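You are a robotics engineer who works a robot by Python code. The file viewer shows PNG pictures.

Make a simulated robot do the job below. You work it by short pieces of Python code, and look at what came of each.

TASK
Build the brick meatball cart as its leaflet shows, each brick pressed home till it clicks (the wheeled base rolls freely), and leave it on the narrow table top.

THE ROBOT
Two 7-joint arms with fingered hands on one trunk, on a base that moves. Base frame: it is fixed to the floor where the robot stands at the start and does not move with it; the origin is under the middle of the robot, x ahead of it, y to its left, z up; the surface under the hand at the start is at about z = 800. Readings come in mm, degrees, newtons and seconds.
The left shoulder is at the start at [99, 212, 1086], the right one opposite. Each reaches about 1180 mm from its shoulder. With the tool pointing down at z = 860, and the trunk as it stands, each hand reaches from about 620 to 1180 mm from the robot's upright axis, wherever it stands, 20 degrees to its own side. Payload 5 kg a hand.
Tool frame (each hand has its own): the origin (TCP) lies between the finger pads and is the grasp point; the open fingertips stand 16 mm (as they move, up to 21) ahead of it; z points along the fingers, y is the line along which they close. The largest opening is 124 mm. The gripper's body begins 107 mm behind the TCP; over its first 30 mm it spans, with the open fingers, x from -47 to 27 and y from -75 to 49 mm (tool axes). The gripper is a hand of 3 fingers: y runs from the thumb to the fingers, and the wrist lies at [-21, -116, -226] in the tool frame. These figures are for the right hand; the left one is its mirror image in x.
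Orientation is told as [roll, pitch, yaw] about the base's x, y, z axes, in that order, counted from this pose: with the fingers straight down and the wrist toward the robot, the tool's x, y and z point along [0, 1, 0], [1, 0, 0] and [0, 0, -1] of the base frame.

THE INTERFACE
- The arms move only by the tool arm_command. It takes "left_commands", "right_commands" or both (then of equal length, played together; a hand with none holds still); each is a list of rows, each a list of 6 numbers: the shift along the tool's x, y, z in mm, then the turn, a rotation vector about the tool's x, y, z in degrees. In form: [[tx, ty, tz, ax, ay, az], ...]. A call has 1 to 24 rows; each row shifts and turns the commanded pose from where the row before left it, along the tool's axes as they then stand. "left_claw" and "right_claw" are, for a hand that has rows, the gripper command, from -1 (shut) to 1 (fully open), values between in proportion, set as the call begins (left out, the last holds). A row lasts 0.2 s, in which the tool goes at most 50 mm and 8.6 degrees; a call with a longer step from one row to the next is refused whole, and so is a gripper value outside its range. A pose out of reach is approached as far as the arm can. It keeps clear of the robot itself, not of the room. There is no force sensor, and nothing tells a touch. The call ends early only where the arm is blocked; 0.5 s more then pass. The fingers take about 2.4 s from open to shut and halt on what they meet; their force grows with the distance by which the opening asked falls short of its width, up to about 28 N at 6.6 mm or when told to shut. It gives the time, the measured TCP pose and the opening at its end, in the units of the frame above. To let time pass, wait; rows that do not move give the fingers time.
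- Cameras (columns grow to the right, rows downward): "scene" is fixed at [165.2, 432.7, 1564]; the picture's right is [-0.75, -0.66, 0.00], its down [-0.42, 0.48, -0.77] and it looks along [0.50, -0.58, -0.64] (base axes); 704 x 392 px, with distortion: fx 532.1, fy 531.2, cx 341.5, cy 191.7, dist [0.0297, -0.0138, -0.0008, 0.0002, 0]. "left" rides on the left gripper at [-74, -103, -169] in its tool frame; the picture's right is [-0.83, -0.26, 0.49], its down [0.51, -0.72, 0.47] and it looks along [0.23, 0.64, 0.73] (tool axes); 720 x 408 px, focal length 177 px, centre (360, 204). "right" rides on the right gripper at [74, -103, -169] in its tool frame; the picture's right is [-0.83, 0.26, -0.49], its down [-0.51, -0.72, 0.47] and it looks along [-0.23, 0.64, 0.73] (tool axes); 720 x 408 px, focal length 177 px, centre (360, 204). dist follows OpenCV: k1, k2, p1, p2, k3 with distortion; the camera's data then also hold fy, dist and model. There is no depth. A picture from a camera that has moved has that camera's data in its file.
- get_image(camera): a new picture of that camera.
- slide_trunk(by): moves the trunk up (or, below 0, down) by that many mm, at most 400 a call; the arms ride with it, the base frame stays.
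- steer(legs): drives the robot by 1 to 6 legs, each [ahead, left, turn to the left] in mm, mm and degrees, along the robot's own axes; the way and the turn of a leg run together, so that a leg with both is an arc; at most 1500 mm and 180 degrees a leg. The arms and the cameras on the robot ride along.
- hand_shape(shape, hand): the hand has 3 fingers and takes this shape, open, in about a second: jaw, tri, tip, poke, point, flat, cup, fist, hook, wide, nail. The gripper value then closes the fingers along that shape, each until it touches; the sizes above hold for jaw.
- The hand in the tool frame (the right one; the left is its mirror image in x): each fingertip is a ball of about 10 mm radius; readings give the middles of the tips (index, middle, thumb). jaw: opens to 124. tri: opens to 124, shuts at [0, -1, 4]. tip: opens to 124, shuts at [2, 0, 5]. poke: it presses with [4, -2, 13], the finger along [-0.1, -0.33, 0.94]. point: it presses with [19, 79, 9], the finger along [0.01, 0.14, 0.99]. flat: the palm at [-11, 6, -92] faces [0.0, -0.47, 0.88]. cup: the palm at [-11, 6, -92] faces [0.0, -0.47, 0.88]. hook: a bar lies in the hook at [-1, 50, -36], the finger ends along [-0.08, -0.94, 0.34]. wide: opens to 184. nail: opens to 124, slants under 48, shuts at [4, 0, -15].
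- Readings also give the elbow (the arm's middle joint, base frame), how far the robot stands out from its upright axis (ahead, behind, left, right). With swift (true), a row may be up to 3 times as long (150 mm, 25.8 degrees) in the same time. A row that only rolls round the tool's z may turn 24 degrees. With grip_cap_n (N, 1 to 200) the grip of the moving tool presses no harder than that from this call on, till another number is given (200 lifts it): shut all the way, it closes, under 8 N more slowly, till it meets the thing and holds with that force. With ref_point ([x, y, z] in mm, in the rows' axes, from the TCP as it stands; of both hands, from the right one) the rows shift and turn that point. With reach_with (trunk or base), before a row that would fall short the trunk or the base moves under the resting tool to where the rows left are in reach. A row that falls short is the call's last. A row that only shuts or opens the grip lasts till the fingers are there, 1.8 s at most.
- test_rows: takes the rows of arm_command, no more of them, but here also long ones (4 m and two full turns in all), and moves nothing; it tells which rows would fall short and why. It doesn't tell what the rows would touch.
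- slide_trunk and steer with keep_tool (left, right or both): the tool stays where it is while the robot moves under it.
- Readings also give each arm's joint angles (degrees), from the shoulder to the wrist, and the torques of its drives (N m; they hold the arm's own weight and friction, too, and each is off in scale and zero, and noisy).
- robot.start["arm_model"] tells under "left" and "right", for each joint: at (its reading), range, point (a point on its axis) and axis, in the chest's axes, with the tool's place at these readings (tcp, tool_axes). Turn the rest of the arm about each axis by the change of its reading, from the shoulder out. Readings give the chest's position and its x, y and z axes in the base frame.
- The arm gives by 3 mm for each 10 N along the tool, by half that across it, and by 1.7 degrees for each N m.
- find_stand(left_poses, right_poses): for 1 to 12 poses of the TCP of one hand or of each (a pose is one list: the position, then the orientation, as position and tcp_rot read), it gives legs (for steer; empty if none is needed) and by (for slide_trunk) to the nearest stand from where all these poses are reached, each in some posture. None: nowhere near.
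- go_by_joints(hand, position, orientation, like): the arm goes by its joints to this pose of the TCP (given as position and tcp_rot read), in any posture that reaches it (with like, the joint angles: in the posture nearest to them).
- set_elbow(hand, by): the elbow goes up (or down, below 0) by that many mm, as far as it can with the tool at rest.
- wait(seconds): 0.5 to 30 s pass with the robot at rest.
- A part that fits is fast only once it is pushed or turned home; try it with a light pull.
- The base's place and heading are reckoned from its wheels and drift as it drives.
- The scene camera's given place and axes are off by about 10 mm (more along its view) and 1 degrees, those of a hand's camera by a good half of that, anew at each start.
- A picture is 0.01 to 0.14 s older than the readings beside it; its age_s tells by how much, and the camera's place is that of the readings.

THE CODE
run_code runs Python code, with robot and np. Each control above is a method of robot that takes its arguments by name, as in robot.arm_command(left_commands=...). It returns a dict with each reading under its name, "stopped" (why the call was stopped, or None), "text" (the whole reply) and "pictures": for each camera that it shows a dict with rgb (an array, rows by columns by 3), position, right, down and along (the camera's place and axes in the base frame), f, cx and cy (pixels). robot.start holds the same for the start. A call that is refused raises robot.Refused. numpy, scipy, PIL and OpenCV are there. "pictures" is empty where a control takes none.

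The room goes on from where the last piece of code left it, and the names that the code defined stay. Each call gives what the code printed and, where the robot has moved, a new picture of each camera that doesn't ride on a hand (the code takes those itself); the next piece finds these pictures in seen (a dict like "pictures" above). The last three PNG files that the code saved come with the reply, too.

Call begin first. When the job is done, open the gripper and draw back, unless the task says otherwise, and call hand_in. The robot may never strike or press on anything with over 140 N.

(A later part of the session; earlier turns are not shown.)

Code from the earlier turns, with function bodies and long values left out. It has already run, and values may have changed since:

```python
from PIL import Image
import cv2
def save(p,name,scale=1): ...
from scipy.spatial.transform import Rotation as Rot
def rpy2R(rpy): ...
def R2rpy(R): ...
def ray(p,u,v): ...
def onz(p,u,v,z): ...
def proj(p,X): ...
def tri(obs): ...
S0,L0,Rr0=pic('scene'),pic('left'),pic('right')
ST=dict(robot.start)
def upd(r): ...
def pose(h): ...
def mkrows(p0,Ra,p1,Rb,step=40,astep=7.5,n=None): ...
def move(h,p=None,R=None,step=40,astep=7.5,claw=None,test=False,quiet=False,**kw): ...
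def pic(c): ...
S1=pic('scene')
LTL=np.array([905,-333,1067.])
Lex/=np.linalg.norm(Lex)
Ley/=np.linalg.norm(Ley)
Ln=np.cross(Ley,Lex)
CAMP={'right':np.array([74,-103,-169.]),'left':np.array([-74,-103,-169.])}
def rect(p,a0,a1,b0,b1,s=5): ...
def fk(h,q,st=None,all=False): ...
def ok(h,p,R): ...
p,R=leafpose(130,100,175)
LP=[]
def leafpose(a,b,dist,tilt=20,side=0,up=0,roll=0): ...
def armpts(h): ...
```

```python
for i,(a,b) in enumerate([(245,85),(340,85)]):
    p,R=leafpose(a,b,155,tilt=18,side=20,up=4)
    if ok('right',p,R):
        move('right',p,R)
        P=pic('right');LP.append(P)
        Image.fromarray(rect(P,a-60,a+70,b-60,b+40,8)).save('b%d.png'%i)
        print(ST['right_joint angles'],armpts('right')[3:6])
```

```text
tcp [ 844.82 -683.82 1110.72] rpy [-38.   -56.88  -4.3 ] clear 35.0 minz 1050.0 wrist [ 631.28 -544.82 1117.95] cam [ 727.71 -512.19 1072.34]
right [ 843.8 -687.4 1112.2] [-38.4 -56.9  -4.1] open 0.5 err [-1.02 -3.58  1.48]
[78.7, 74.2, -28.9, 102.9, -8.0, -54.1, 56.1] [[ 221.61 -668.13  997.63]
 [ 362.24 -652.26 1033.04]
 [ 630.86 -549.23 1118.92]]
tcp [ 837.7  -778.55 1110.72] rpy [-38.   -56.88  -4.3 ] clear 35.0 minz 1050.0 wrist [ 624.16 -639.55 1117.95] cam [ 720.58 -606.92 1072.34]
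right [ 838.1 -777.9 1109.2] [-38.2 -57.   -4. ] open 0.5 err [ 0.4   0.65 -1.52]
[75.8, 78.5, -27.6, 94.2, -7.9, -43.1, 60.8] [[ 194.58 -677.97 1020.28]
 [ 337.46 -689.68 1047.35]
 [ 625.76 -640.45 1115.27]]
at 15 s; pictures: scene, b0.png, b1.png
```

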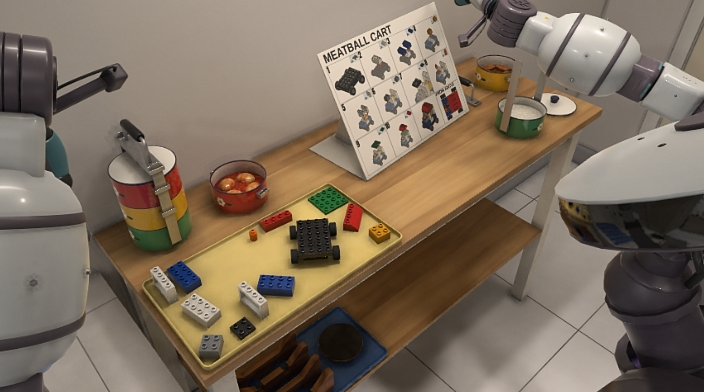

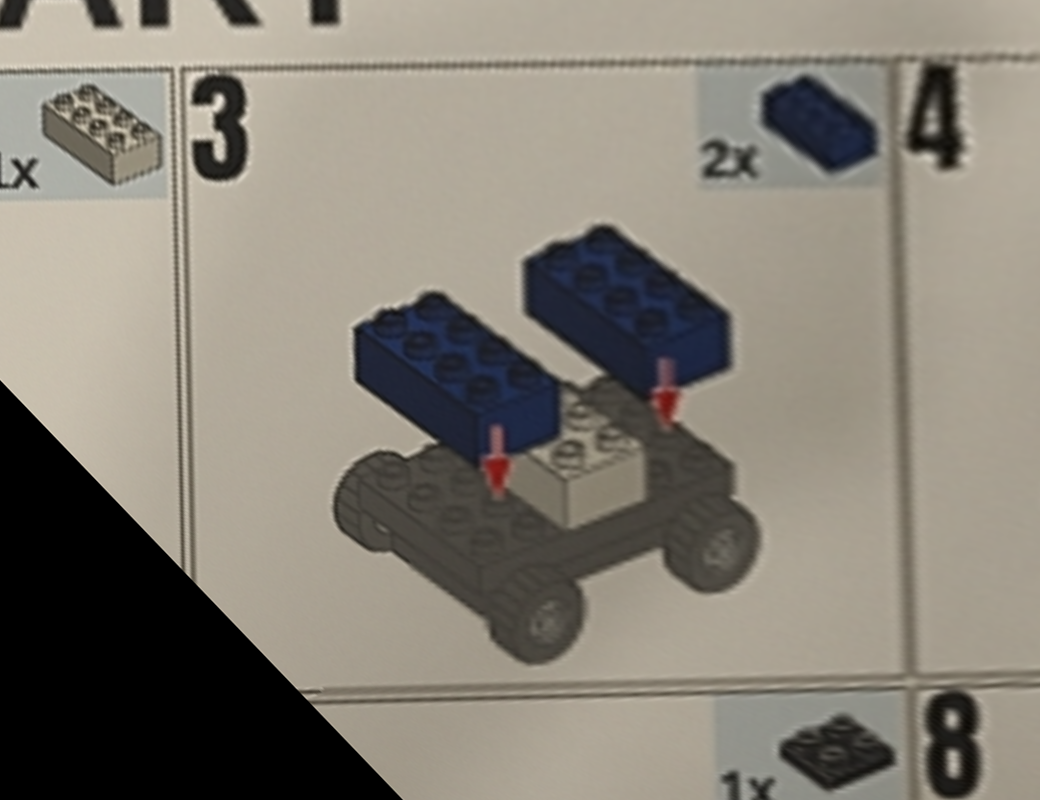

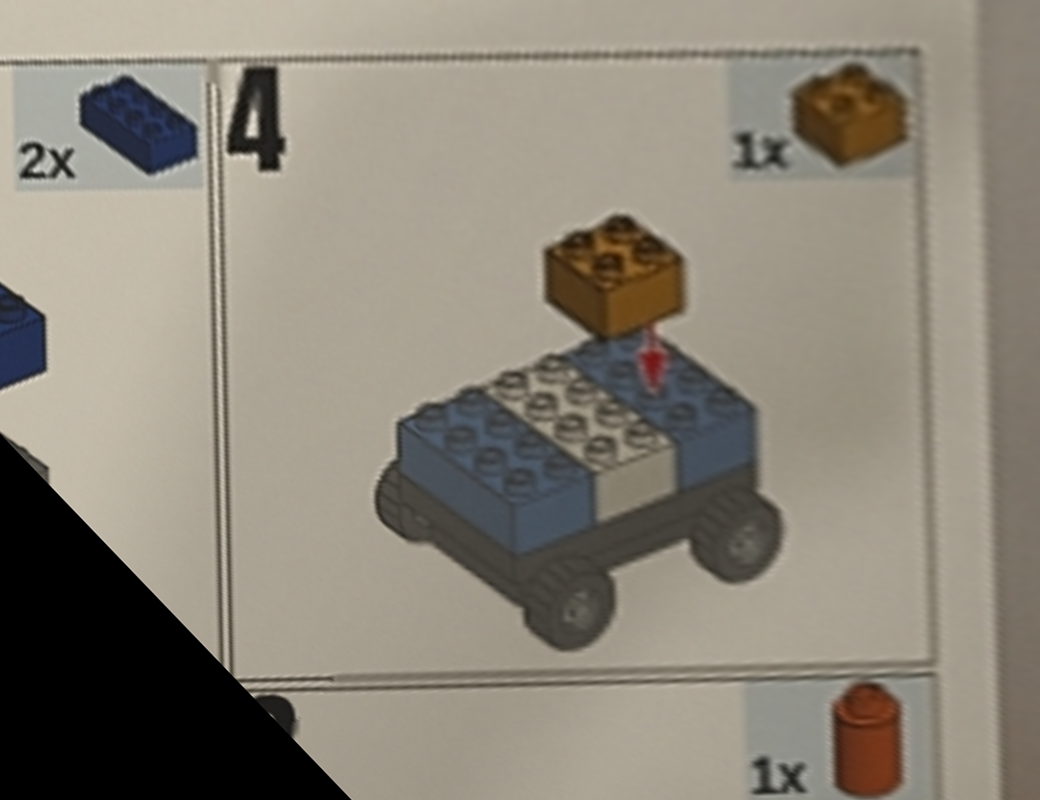

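```python
p,R=leafpose(245,85,165,tilt=18,side=20,up=4);move('right',p,R)
r=upd(robot.set_elbow(hand='right',by=120));print(ST['right_elbow'])
for i,(a,b) in enumerate([(245,165),(150,165),(55,165)]):
    p,R=leafpose(a,b,155,tilt=18,side=22,up=4)
    if ok('right',p,R):
        move('right',p,R)
        P=pic('right');LP.append(P)
        Image.fromarray(rect(P,a-55,a+65,b-60,b+40,9)).save('b%d.png'%i)
        print(ST['right_joint angles'],armpts('right')[3:6])
```

```text
tcp [ 837.23 -679.82 1115.86] rpy [-38.   -56.88  -4.3 ] clear 45.0 minz 1055.0 wrist [ 623.69 -540.82 1123.09] cam [ 720.12 -508.19 1077.47]
right [ 839.2 -676.2 1113. ] [-37.6 -56.7  -4.6] open 0.5 err [ 1.97  3.62 -2.86]
[206.0, -679.3, 1105.8]
tcp [ 803.   -678.58 1042.9 ] rpy [-40.   -56.88  -4.3 ] clear 38.0 minz 981.0 wrist [ 593.62 -533.28 1047.73] cam [ 690.88 -504.36 1001.39]
right [ 806.4 -682.8 1045.5] [-40.4 -57.1  -4.3] open 0.5 err [ 3.4  -4.22  2.6 ]
[133.4, 84.1, -102.6, 108.3, -15.4, -61.9, 80.8] [[ 183.69 -684.18 1089.77]
 [ 326.8  -659.37 1076.07]
 [ 599.55 -537.01 1048.22]]
tcp [ 810.12 -583.84 1042.9 ] rpy [-40.   -56.88  -4.3 ] clear 38.0 minz 981.0 wrist [ 600.75 -438.55 1047.73] cam [ 698.01 -409.62 1001.39]
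right [ 808.6 -586.  1042.3] [-39.4 -56.7  -4.9] open 0.5 err [-1.52 -2.16 -0.6 ]
[129.4, 78.7, -99.7, 115.3, -13.7, -73.9, 78.3] [[ 226.92 -674.73 1094.56]
 [ 361.11 -619.69 1078.82]
 [ 600.77 -441.47 1048.03]]
tcp [ 817.25 -489.11 1042.9 ] rpy [-40.   -56.88  -4.3 ] clear 38.0 minz 981.0 wrist [ 607.87 -343.81 1047.73] cam [ 705.13 -314.89 1001.39]
right [ 815.3 -489.3 1042.2] [-40.1 -57.   -4.2] open 0.5 err [-1.95 -0.19 -0.7 ]
[131.4, 70.8, -100.2, 119.8, -11.8, -85.6, 75.7] [[ 290.46 -651.73 1090.88]
 [ 409.97 -569.34 1076.37]
 [ 606.37 -344.12 1047.25]]
at 24 s; pictures: scene, b0.png, b1.png, b2.png
```

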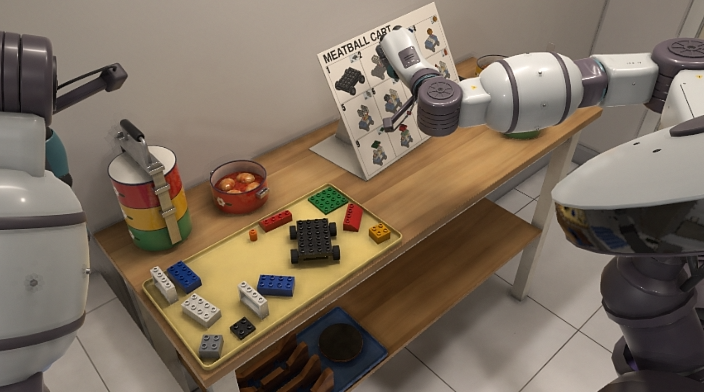

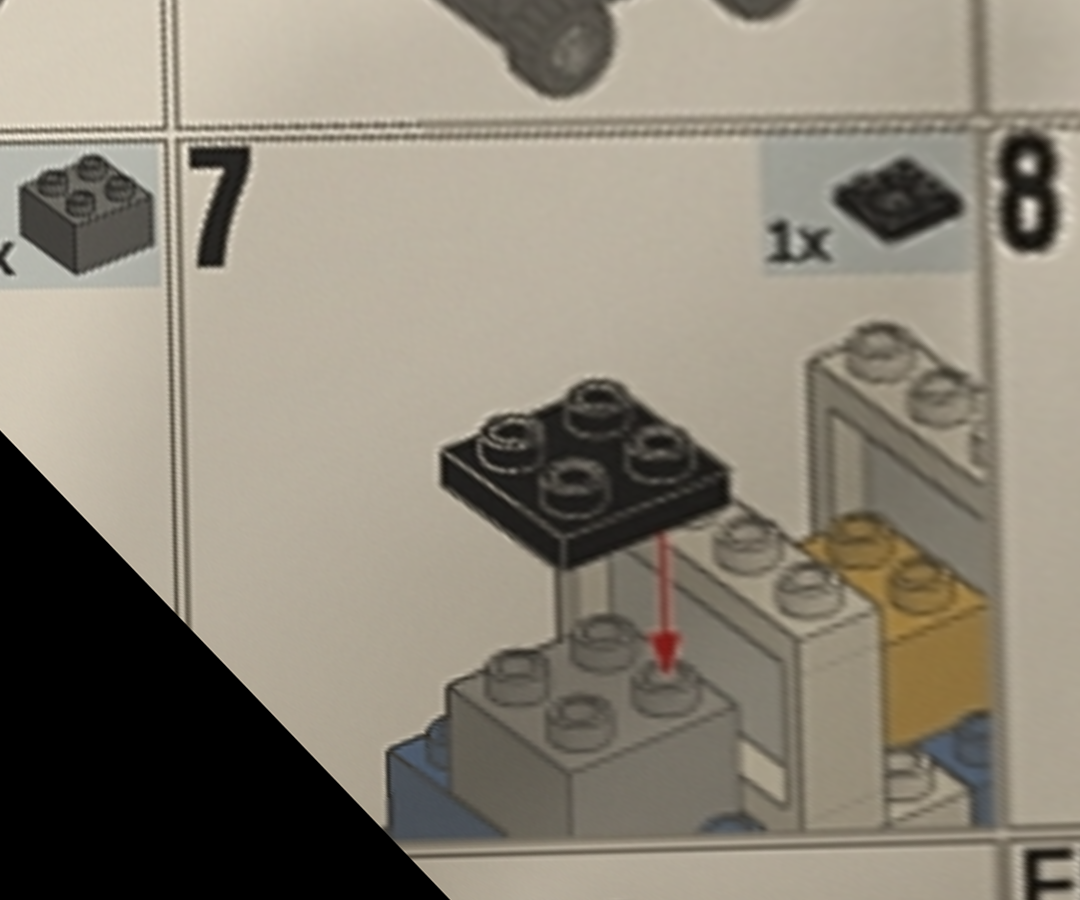

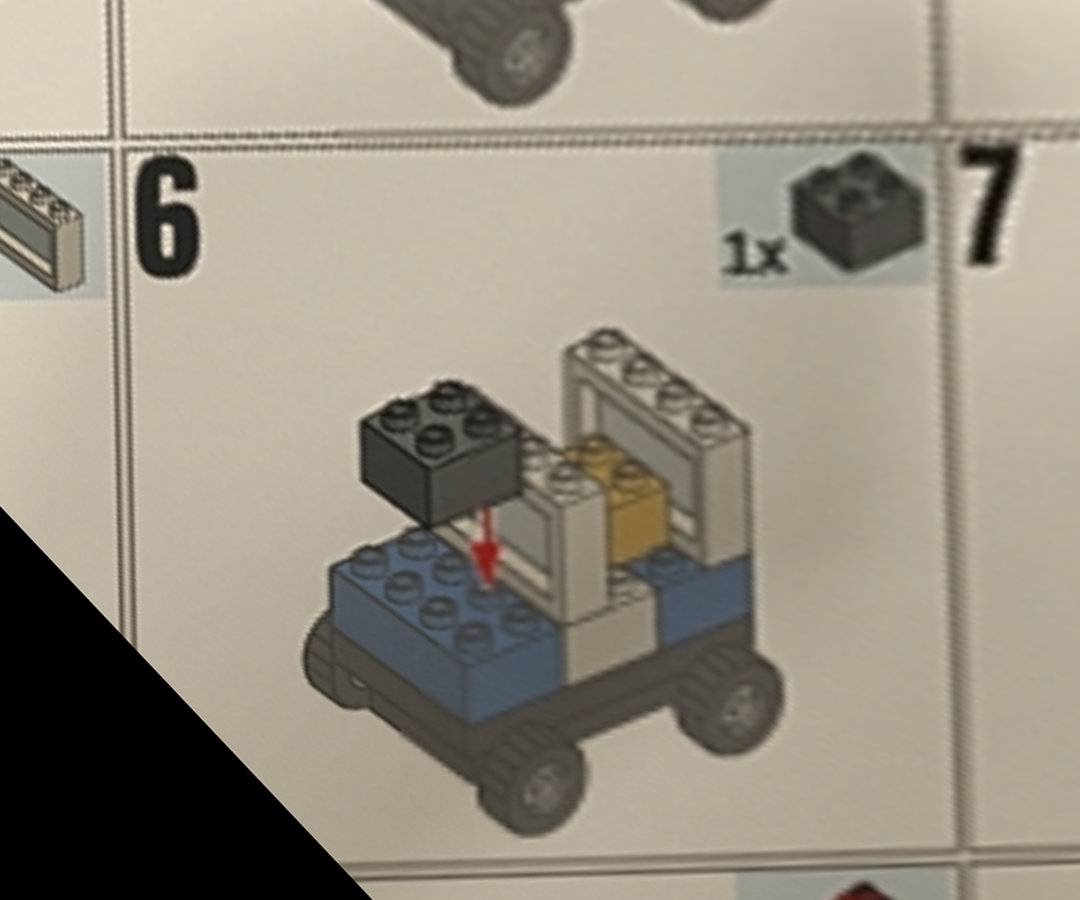

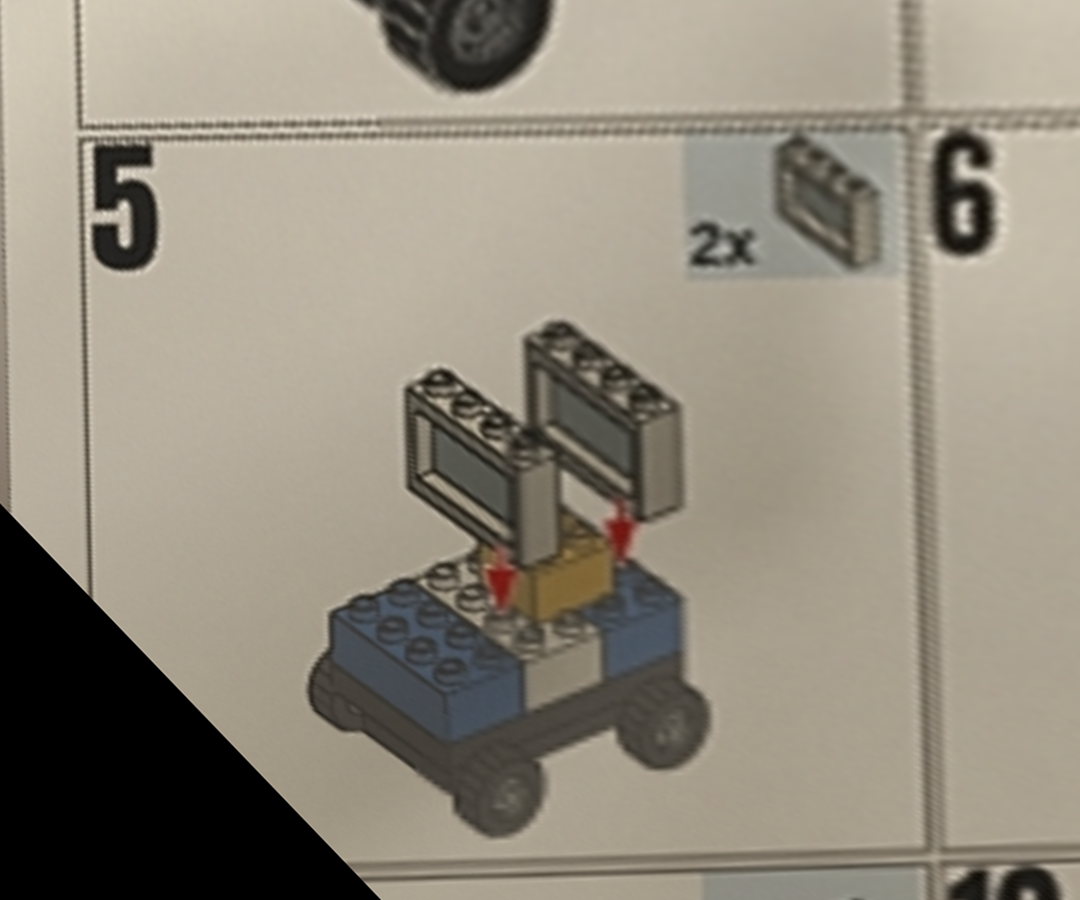

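```python
for i,(a,b) in enumerate([(55,247),(150,247),(245,247)]):
    p,R=leafpose(a,b,155,tilt=18,side=24,up=6)
    if ok('right',p,R):
        move('right',p,R)
        P=pic('right');LP.append(P)
        Image.fromarray(rect(P,a-55,a+65,b-60,b+40,9)).save('b%d.png'%i)
        print(ST['right_joint angles'],armpts('right')[3:6])
```

```text
tcp [ 778.77 -483.99  973.17] rpy [-42.   -54.88  -4.3 ] clear 35.0 minz 912.0 wrist [ 573.95 -332.58  983.  ] cam [ 670.24 -307.27  932.69]
right [ 778.7 -481.3  972.2] [-42.5 -55.   -3.5] open 0.5 err [-0.07  2.69 -0.97]
[125.5, 71.6, -103.0, 123.6, -16.9, -91.2, 78.2] [[ 283.38 -654.43 1071.42]
 [ 394.95 -566.25 1038.85]
 [ 572.89 -331.68  979.99]]
tcp [ 771.65 -578.72  973.17] rpy [-42.   -54.88  -4.3 ] clear 35.0 minz 912.0 wrist [ 566.83 -427.31  983.  ] cam [ 663.11 -402.01  932.69]
right [ 769.8 -577.2  974.8] [-41.4 -54.8  -4.8] open 0.5 err [-1.85  1.52  1.63]
[123.7, 80.9, -99.9, 120.4, -17.5, -79.2, 79.8] [[ 209.76 -678.   1071.11]
 [ 338.41 -616.12 1041.06]
 [ 563.97 -425.74  986.01]]
tcp [ 764.52 -673.45  973.17] rpy [-42.   -54.88  -4.3 ] clear 35.0 minz 912.0 wrist [ 559.7  -522.04  983.  ] cam [ 655.99 -496.74  932.69]
right [ 763.7 -675.5  973.4] [-42.4 -55.1  -4.4] open 0.5 err [-0.82 -2.05  0.23]
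[121.0, 87.1, -97.2, 113.6, -20.1, -67.1, 83.4] [[ 158.6  -687.2  1072.33]
 [ 297.75 -656.34 1041.21]
 [ 559.92 -522.5   982.01]]
at 27 s; pictures: scene, b0.png, b1.png, b2.png
```

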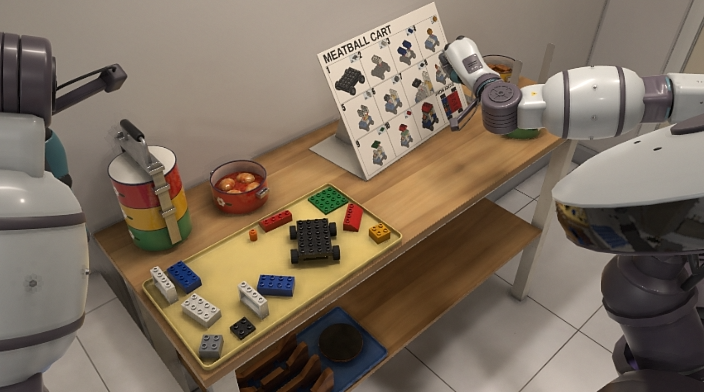

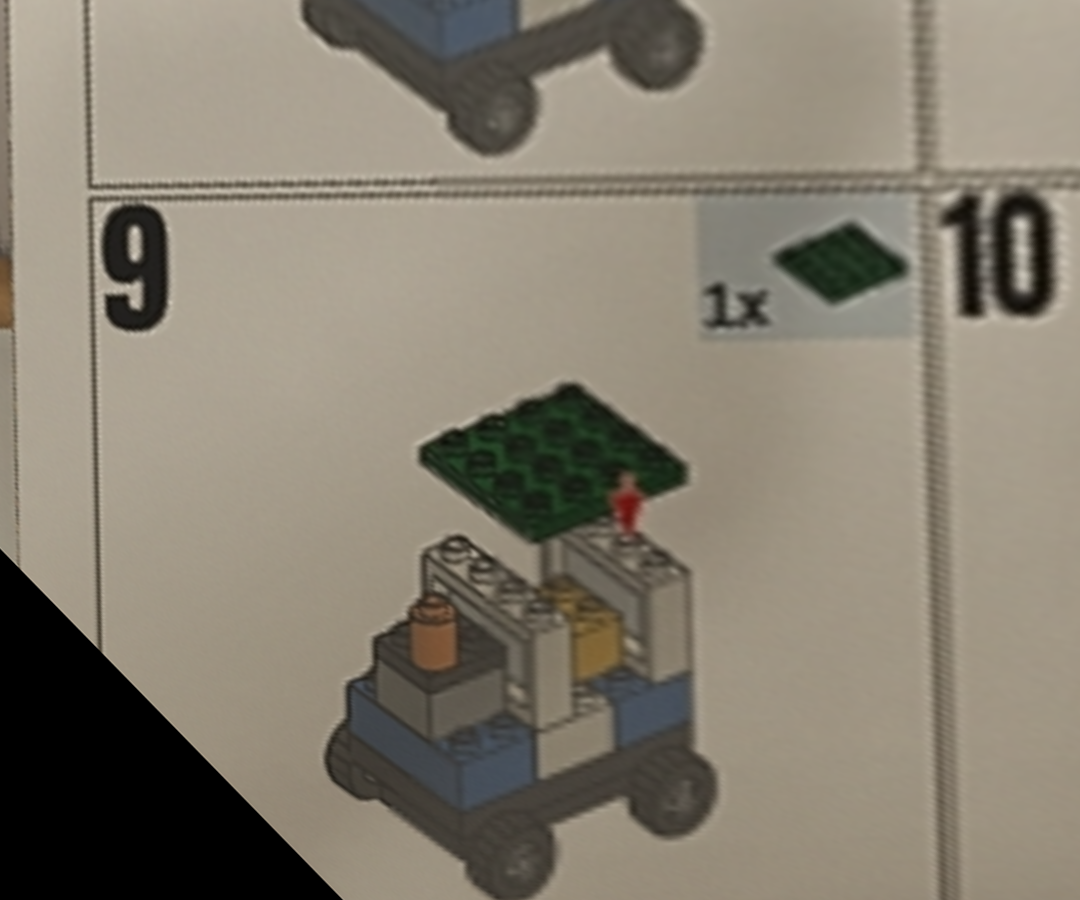

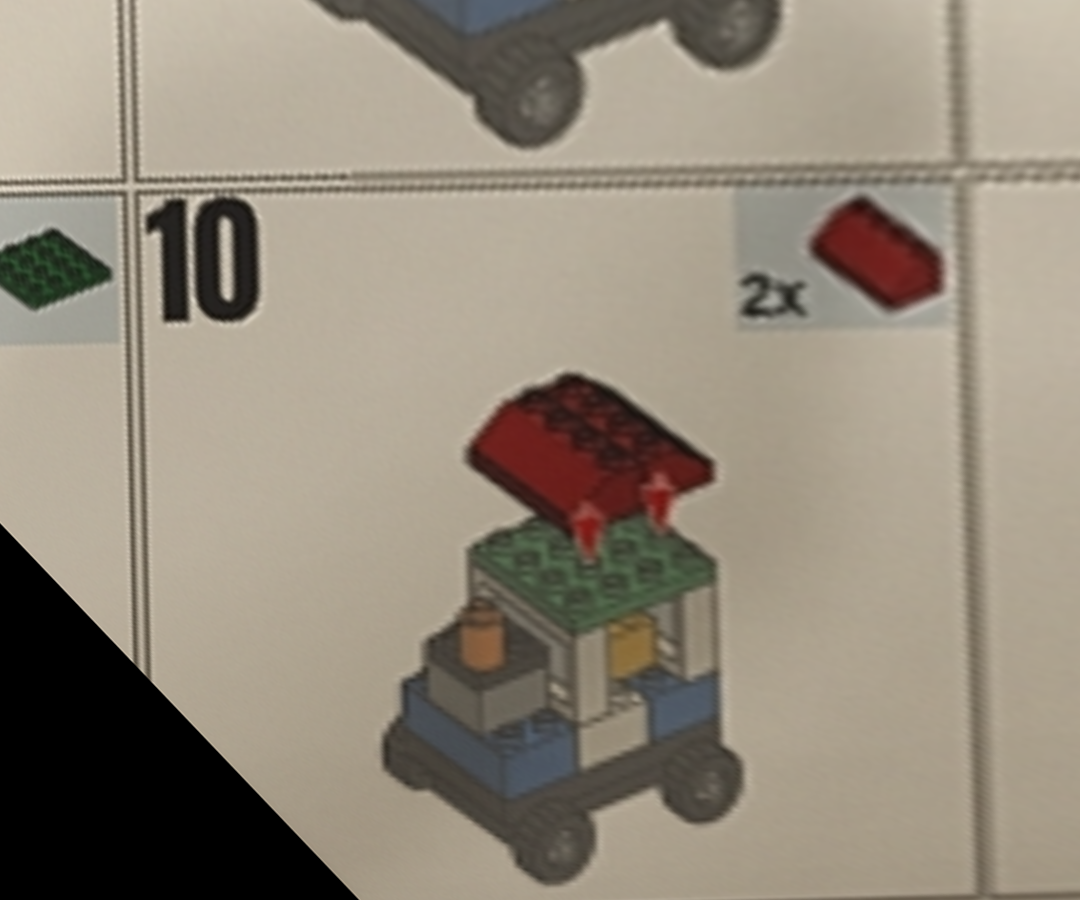

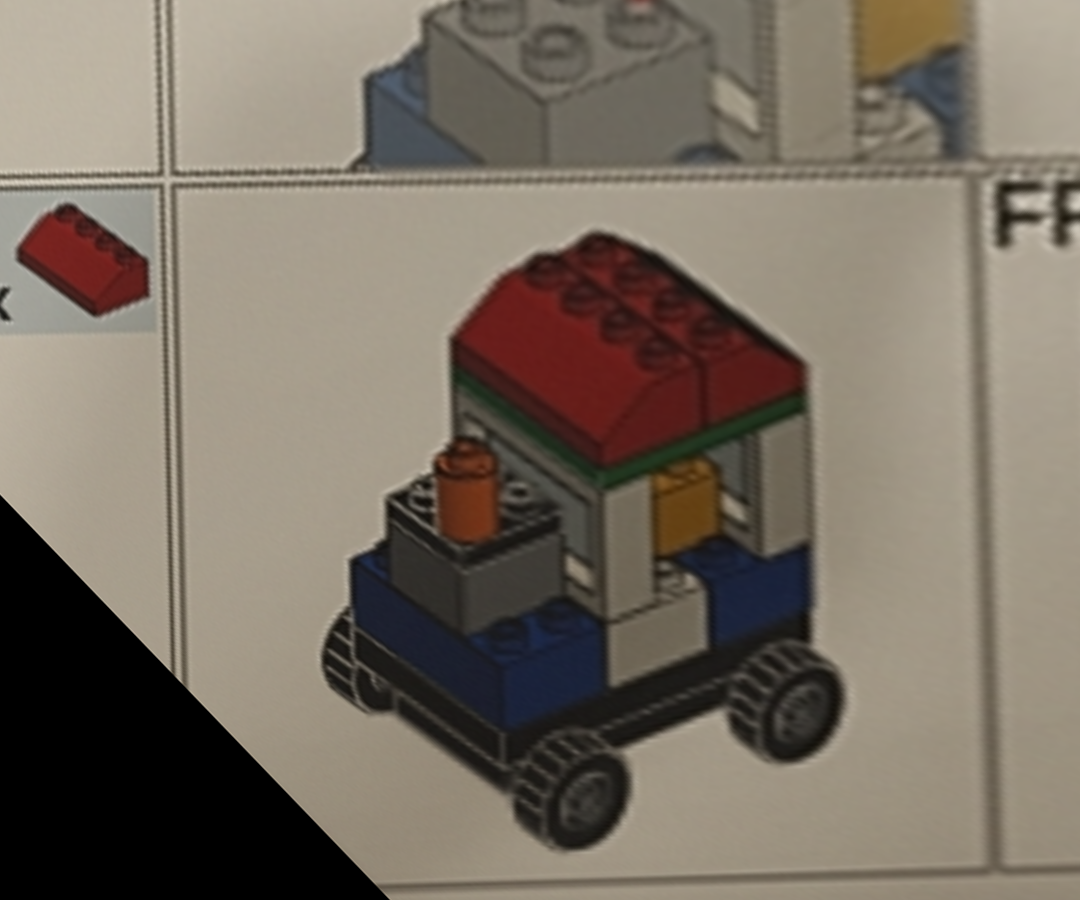

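```python
for i,(a,b) in enumerate([(335,245),(335,165)]):
    p,R=leafpose(a,b,170,tilt=10,side=40,up=12)
    if ok('right',p,R):
        move('right',p,R)
        P=pic('right');LP.append(P)
        Image.fromarray(rect(P,a-45,a+65,b-60,b+45,9)).save('b%d.png'%i)
        print(ST['right_joint angles'],armpts('right')[3:6])
```

```text
tcp [ 764.63 -726.33  982.05] rpy [-50.   -48.88  -4.3 ] clear 26.0 minz 920.0 wrist [ 579.32 -552.31 1000.79] cam [ 671.34 -541.79  938.62]
right [ 766.8 -727.6  984. ] [-49.8 -48.7  -4.5] open 0.5 err [ 2.17 -1.27  1.95]
[121.4, 86.5, -94.5, 108.6, -14.3, -66.1, 72.2] [[ 164.05 -686.83 1073.76]
 [ 306.6  -666.96 1049.97]
 [ 580.95 -554.06 1003.79]]
tcp [ 803.46 -729.25 1051.93] rpy [-50.   -48.88  -4.3 ] clear 26.0 minz 990.0 wrist [ 618.15 -555.23 1070.67] cam [ 710.17 -544.71 1008.51]
right [ 802.7 -729.3 1048.9] [-49.6 -48.6  -4.4] open 0.5 err [-0.76 -0.05 -3.03]
[124.1, 83.1, -89.2, 104.3, -8.2, -63.8, 64.1] [[ 192.4  -681.95 1079.09]
 [ 337.18 -664.35 1075.48]
 [ 617.03 -555.81 1068.56]]
at 28 s; pictures: scene, b0.png, b1.png
```

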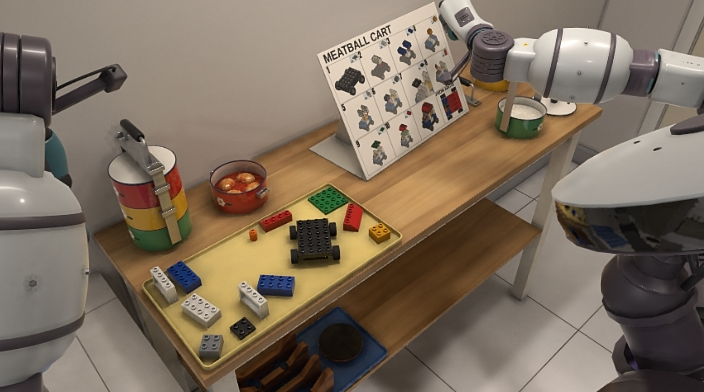

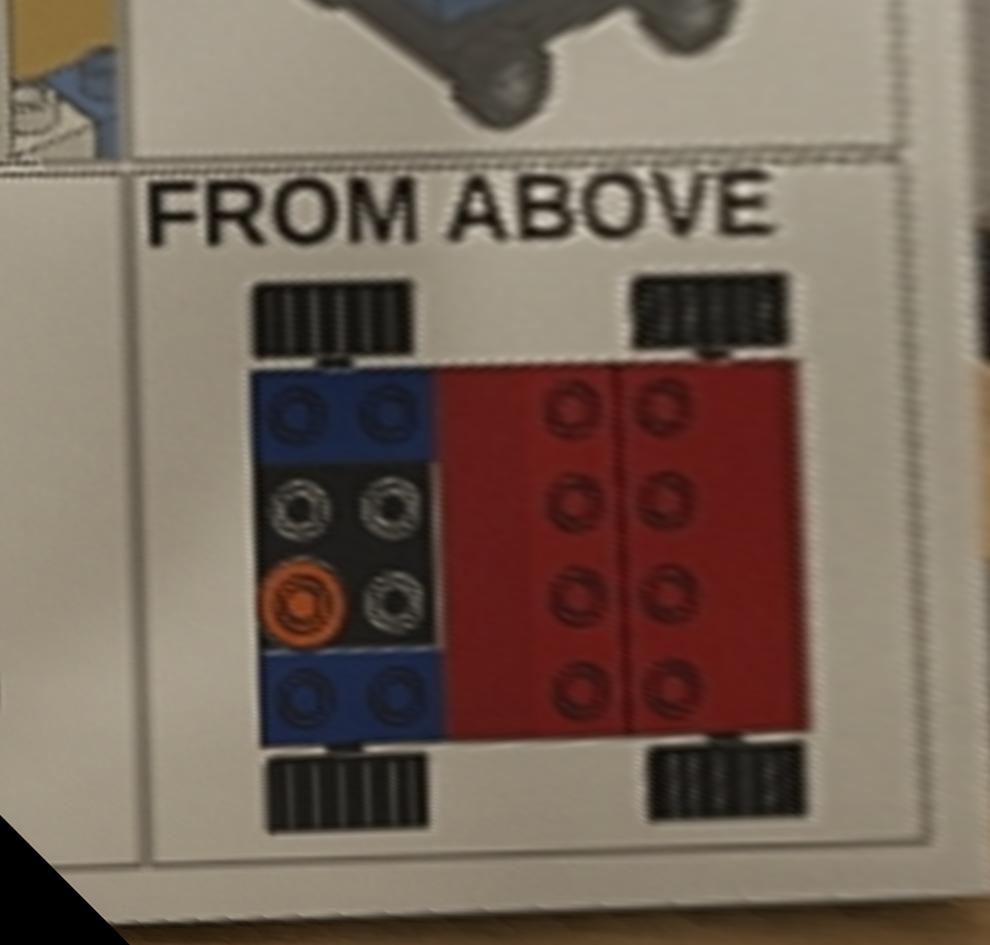

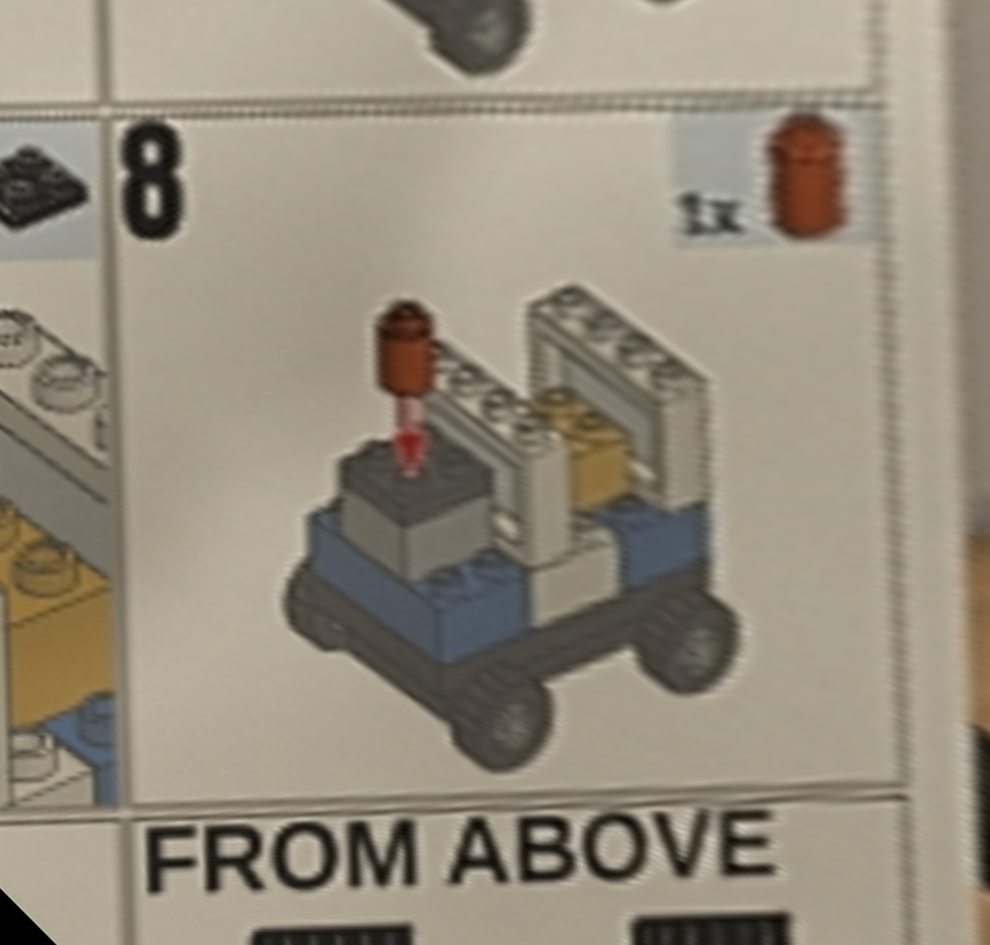

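```python
CMD={}
def resync(h): CMD[h]=pose(h)
def move(h,p=None,R=None,step=40,astep=7.5,claw=None,quiet=False,n=None,hold=0,**kw):
    p0,Ra=CMD[h]
    p1=p0.copy() if p is None else np.array(p,float)
    Rb=Ra if R is None else (rpy2R(R) if np.ndim(R)==1 else R)
    rows=mkrows(p0,Ra,p1,Rb,step,astep,n)+[[0.]*6]*hold
    for i in range(0,len(rows),24):
        a={h+'_commands':rows[i:i+24]}
        if claw is not None: a[h+'_claw']=float(claw)
        r=upd(robot.arm_command(**a,**kw))
        if r.get('stopped'):
            resync(h);print(r['text']);raise RuntimeError('stopped')
    CMD[h]=(p1,Rb)
    if not quiet: rep(h)
    return r
def err(h):
    p,R=pose(h);return p-CMD[h][0],Rot.from_matrix(R@CMD[h][1].T).as_rotvec(degrees=True)
def rep(h):
    e=err(h);print(h,np.array(ST[h+'_position']),np.array(ST[h+'_tcp_rot']),'open',ST[h+'_opening'],'err',e[0],e[1])
resync('right');resync('left')
move('right',[740,-600,1100],[-30,-45,0])
move('right',[700,-330,1080],[0,-20,0])
move('right',[730,-220,1000],[0,0,0])
for i in range(3):
    upd(robot.wait(seconds=0.5));rep('right')
print(ST['right_joint angles'],ST['right_elbow'])
for s in ['jaw','tri','tip','nail','poke','jaw']:
    upd(robot.hand_shape(shape=s,hand='right'));print(s,ST['right_opening'],ST['right_fingertips'])
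    if s in('jaw','tri','tip','nail'):
        for c in (0,-0.5,-0.75,-1):
            move('right',claw=c,quiet=True);print('   ',c,ST['right_opening'],ST['right_fingertips'])
        move('right',claw=1,quiet=True)
P=pic('right');save(P,'a.png',2)
P=pic('left');save(P,'b.png',2)
```

```text
right [ 739.9 -598.  1096.7] [-30.6 -45.2   0.4] open 0.5 err [-0.1  2.  -3.3] [-0.42 -0.2  -0.03]
right [ 699.4 -332.2 1077.2] [ -0.4 -20.1   0. ] open 0.5 err [-0.6 -2.2 -2.8] [-0.38 -0.1  -0.14]
right [ 729.2 -219.6  997.4] [-0.2 -0.3  0.1] open 0.5 err [-0.8  0.4 -2.6] [-0.2 -0.3  0.1]
right [ 729.3 -219.7  997.3] [-0.1 -0.4  0.1] open 0.5 err [-0.7  0.3 -2.7] [-0.1 -0.4  0.1]
right [ 729.3 -219.7  997.3] [-0.1 -0.4  0.1] open 0.5 err [-0.7  0.3 -2.7] [-0.1 -0.4  0.1]
right [ 729.4 -219.7  997.3] [-0.1 -0.4  0.1] open 0.5 err [-0.6  0.3 -2.7] [-0.1 -0.4  0.1]
[132.7, 58.8, -80.7, 118.8, 67.9, -82.6, 60.0] [376.4, -604.4, 1125.3]
jaw 110.8 [[9.0, 68.9, 5.2], [-14.7, 61.1, 4.9], [2.2, -69.2, 2.6]]
    0 62.0 [[8.7, 41.0, 4.6], [-15.1, 40.2, 4.3], [-0.7, -41.7, 4.6]]
    -0.5 32.1 [[7.9, 24.1, 4.8], [-15.4, 26.1, 5.9], [-0.9, -26.9, 3.0]]
    -0.75 16.3 [[7.8, 14.8, 4.8], [-16.4, 15.5, 4.0], [-0.5, -15.6, 2.3]]
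    -1 0.0 [[8.4, 5.7, 5.2], [-15.0, 3.9, 2.8], [-0.7, -5.8, 3.3]]
tri 116.5 [[11.7, 71.1, 4.0], [-12.3, 70.5, 5.1], [-0.3, -71.8, 2.3]]
    0 62.5 [[12.4, 40.4, 4.8], [-12.2, 40.7, 5.1], [-0.3, -41.8, 3.1]]
    -0.5 30.1 [[12.2, 24.7, 5.3], [-11.7, 24.0, 4.1], [1.3, -24.1, 2.9]]
    -0.75 13.4 [[13.5, 17.4, 4.8], [-12.3, 16.6, 4.6], [0.1, -17.5, 4.2]]
    -1 0.1 [[11.9, 5.3, 4.4], [-13.3, 6.1, 4.0], [-0.5, -6.3, 2.5]]
tip 117.9 [[1.1, 70.7, 3.5], [-12.8, -4.1, -51.1], [-0.3, -72.5, 1.9]]
    0 60.0 [[0.1, 38.9, 5.6], [-12.3, -3.4, -57.3], [0.3, -40.7, 4.1]]
    -0.5 29.3 [[2.1, 25.0, 4.8], [-12.8, -4.0, -55.8], [-1.3, -25.8, 4.1]]
    -0.75 15.7 [[3.8, 7.7, 2.4], [-12.8, -3.8, -62.1], [1.1, -8.4, -0.3]]
    -1 0.0 [[4.0, 3.7, 4.9], [-12.5, -3.4, -59.7], [-0.5, -9.4, 3.7]]
nail 116.4 [[-0.8, 71.0, 2.7], [-13.7, -4.1, -57.1], [0.0, -73.2, 1.4]]
    0 62.1 [[1.1, 40.2, -2.2], [-13.7, -4.1, -57.1], [0.2, -41.4, -4.1]]
    -0.5 30.7 [[4.6, 24.6, -14.9], [-13.7, -4.1, -57.1], [2.7, -25.8, -16.2]]
    -0.75 15.3 [[4.3, 17.7, -13.1], [-13.7, -4.1, -57.1], [3.4, -17.6, -17.2]]
    -1 0.0 [[6.6, 5.7, -14.0], [-12.5, -4.8, -58.0], [3.1, -10.5, -17.5]]
poke 0.0 [[3.3, 13.4, 6.5], [-13.1, -4.6, -53.8], [50.9, 44.6, -36.0]]
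jaw 49.4 [[8.8, 63.9, 6.0], [-15.1, 62.9, 4.6], [58.9, 48.6, -44.4]]
    0 23.2 [[8.0, 40.3, 5.8], [-14.5, 40.7, 4.5], [52.0, 49.1, -40.9]]
    -0.5 7.0 [[3.4, 22.8, 5.0], [-14.7, 25.3, 4.7], [30.4, 56.8, -43.0]]
    -0.75 1.1 [[3.9, 18.9, 5.0], [-15.4, 18.4, 5.5], [29.5, 56.5, -44.7]]
    -1 0.0 [[5.5, 24.7, 7.2], [-14.9, 10.5, 5.6], [37.0, 57.5, -40.3]]
at 110 s; pictures: scene, a.png, b.png
```

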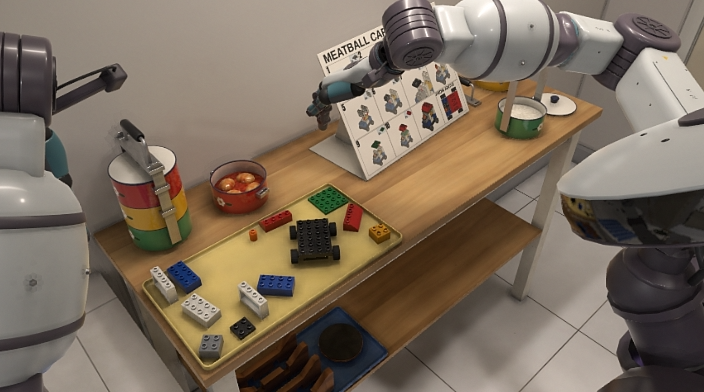

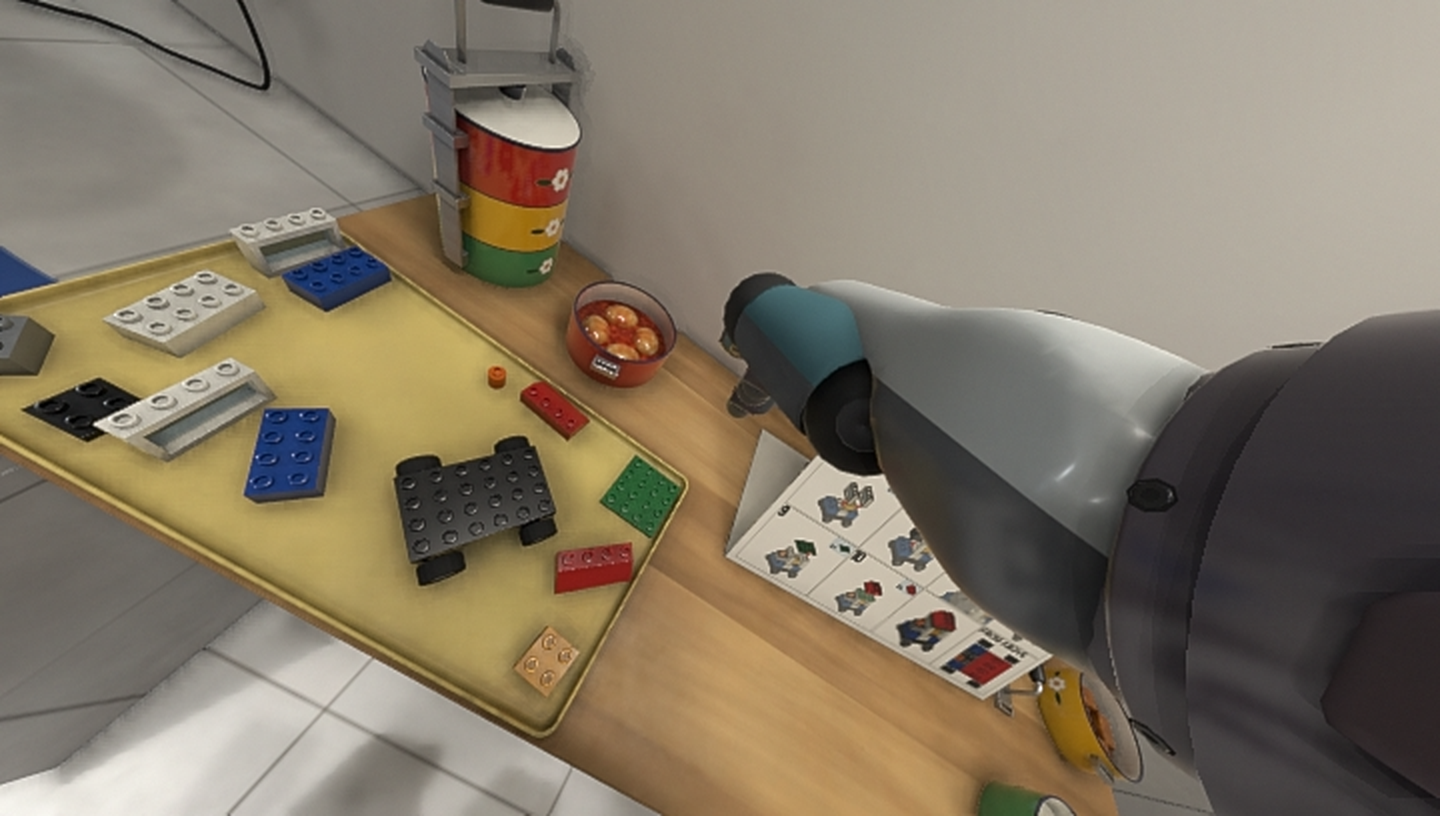

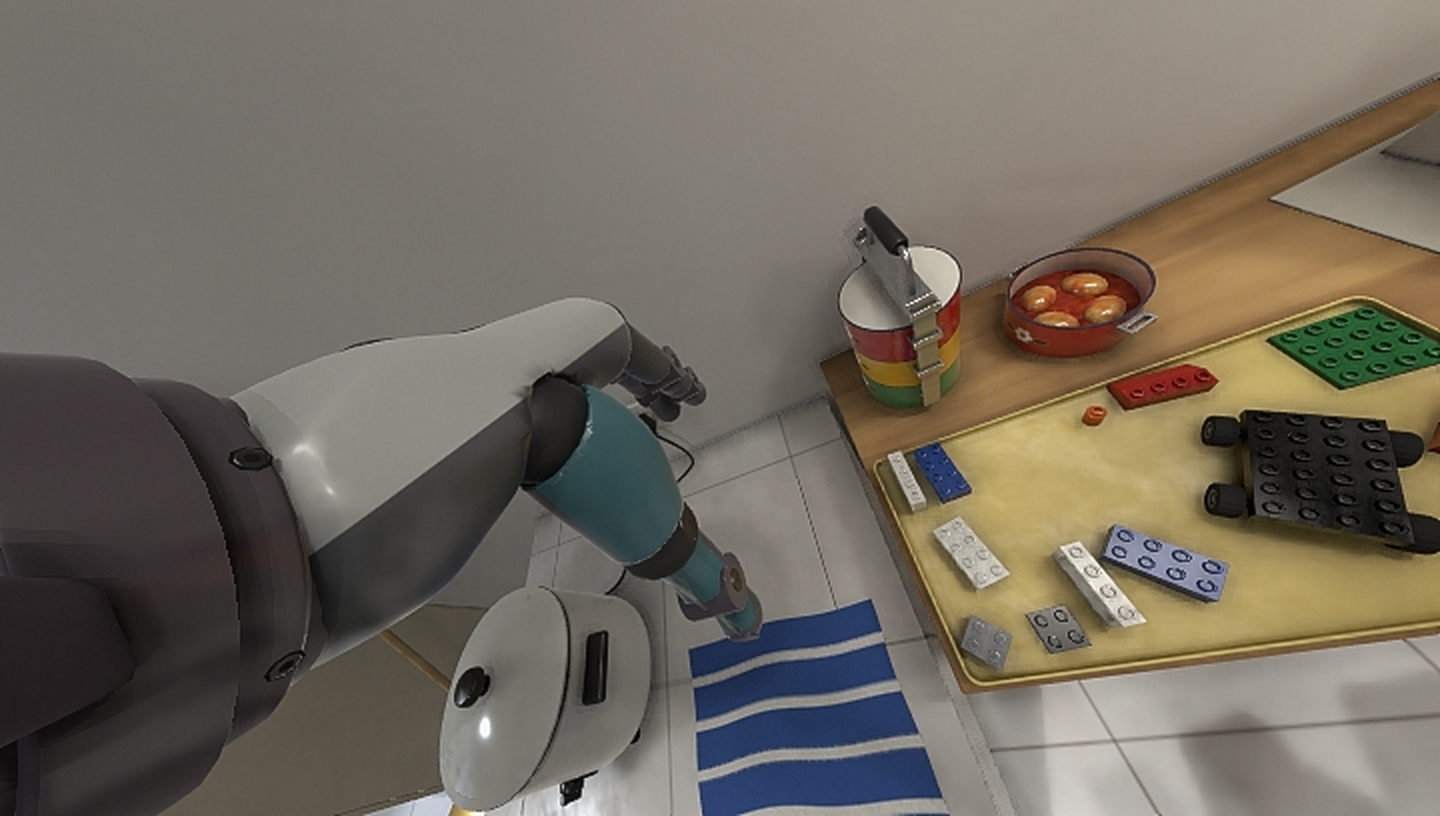

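```python
print(ST['right_fingertips'])
for s in ['flat','jaw']:
    upd(robot.hand_shape(shape=s,hand='right'));upd(robot.wait(seconds=1));print(s,ST['right_opening'],ST['right_fingertips'])
P=pic('right');save(P,'a.png',2)
```

```text
[[-3.2, 60.2, 6.2], [-16.1, 72.2, 4.8], [28.2, 56.3, -46.4]]
flat 0.2 [[15.7, 118.8, -30.9], [-15.5, 131.2, -23.2], [51.2, 68.9, -58.2]]
jaw 121.1 [[8.5, 71.3, 3.8], [-16.3, 71.6, 5.2], [0.1, -71.7, 1.3]]
at 116 s; pictures: scene, a.png
```

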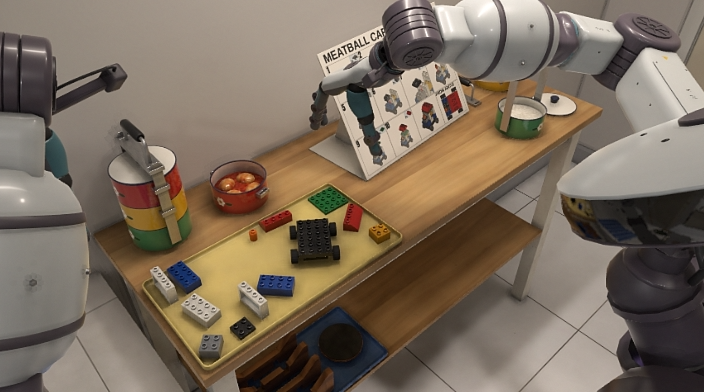

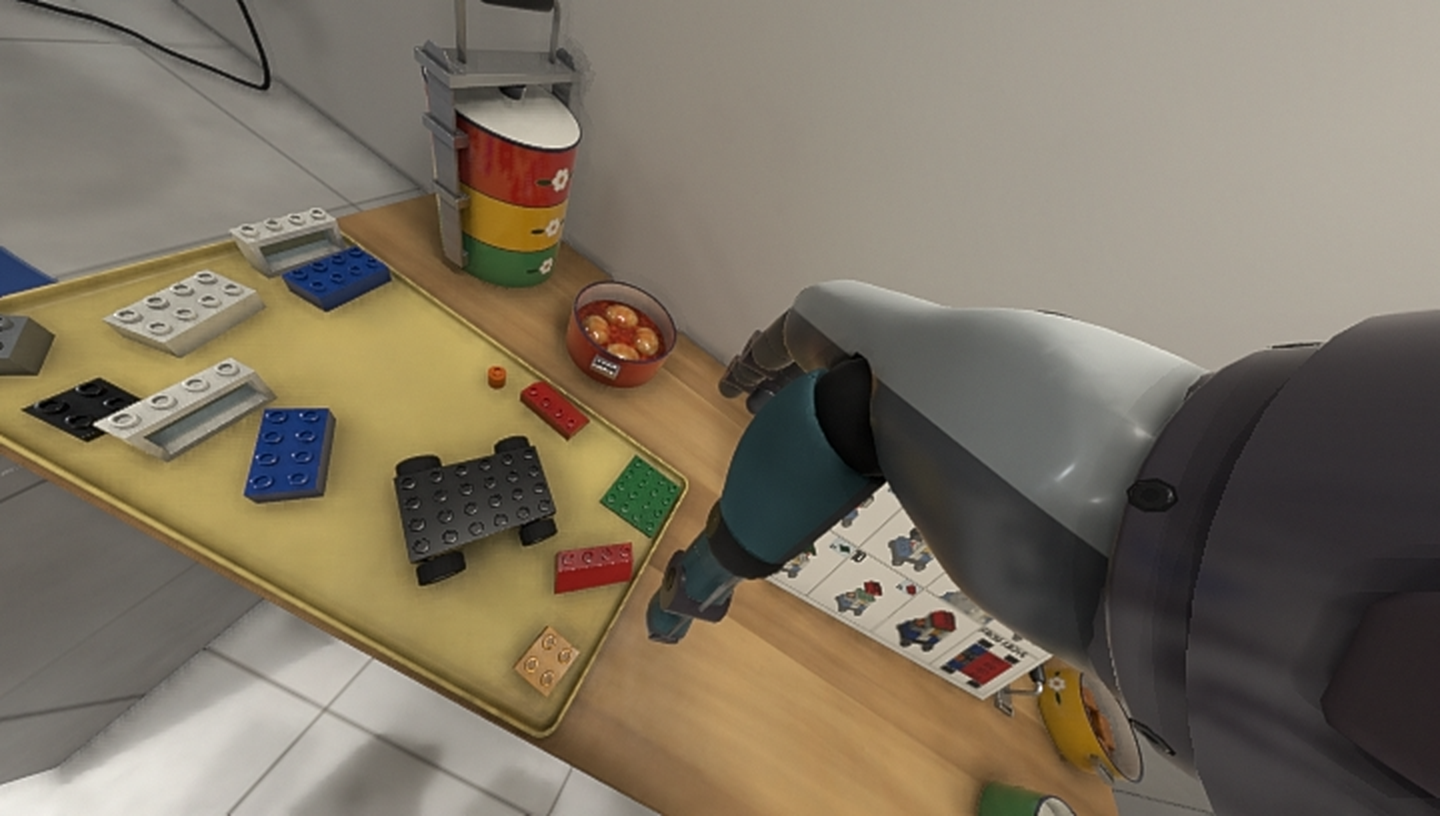

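```python
def topview(p,x0,x1,y0,y1,z,s=2.5,grid=50):
    xx,yy=np.meshgrid(np.arange(x1,x0,-1/s),np.arange(y1,y0,-1/s),indexing='ij')
    X=np.c_[xx.ravel(),yy.ravel(),np.full(xx.size,z)]
    uv=proj(p,X).astype(np.float32)
    im=cv2.remap(p['rgb'],uv[:,0].reshape(xx.shape),uv[:,1].reshape(xx.shape),cv2.INTER_CUBIC)
    if grid:
        for x in range(int(np.ceil(x0/grid))*grid,int(x1),grid):
            r=int((x1-x)*s);cv2.line(im,(0,r),(12,r),(0,255,255),1);cv2.putText(im,str(x),(14,r+4),0,0.45,(0,255,255),1)
            for y in range(int(np.ceil(y0/grid))*grid,int(y1),grid):
                cv2.drawMarker(im,(int((y1-y)*s),r),(0,255,255),cv2.MARKER_CROSS,6,1)
        for y in range(int(np.ceil(y0/grid))*grid,int(y1),grid):
            c=int((y1-y)*s);cv2.line(im,(c,0),(c,12),(0,255,255),1);cv2.putText(im,str(y),(c-12,26),0,0.45,(0,255,255),1)
    return im
PR=pic('right');PL=pic('left')
Image.fromarray(topview(PR,530,950,-450,260,825,2)).save('a.png')
Image.fromarray(topview(PL,530,950,-450,260,825,2)).save('b.png')
```

```text
at 116 s; pictures: a.png, b.png
```

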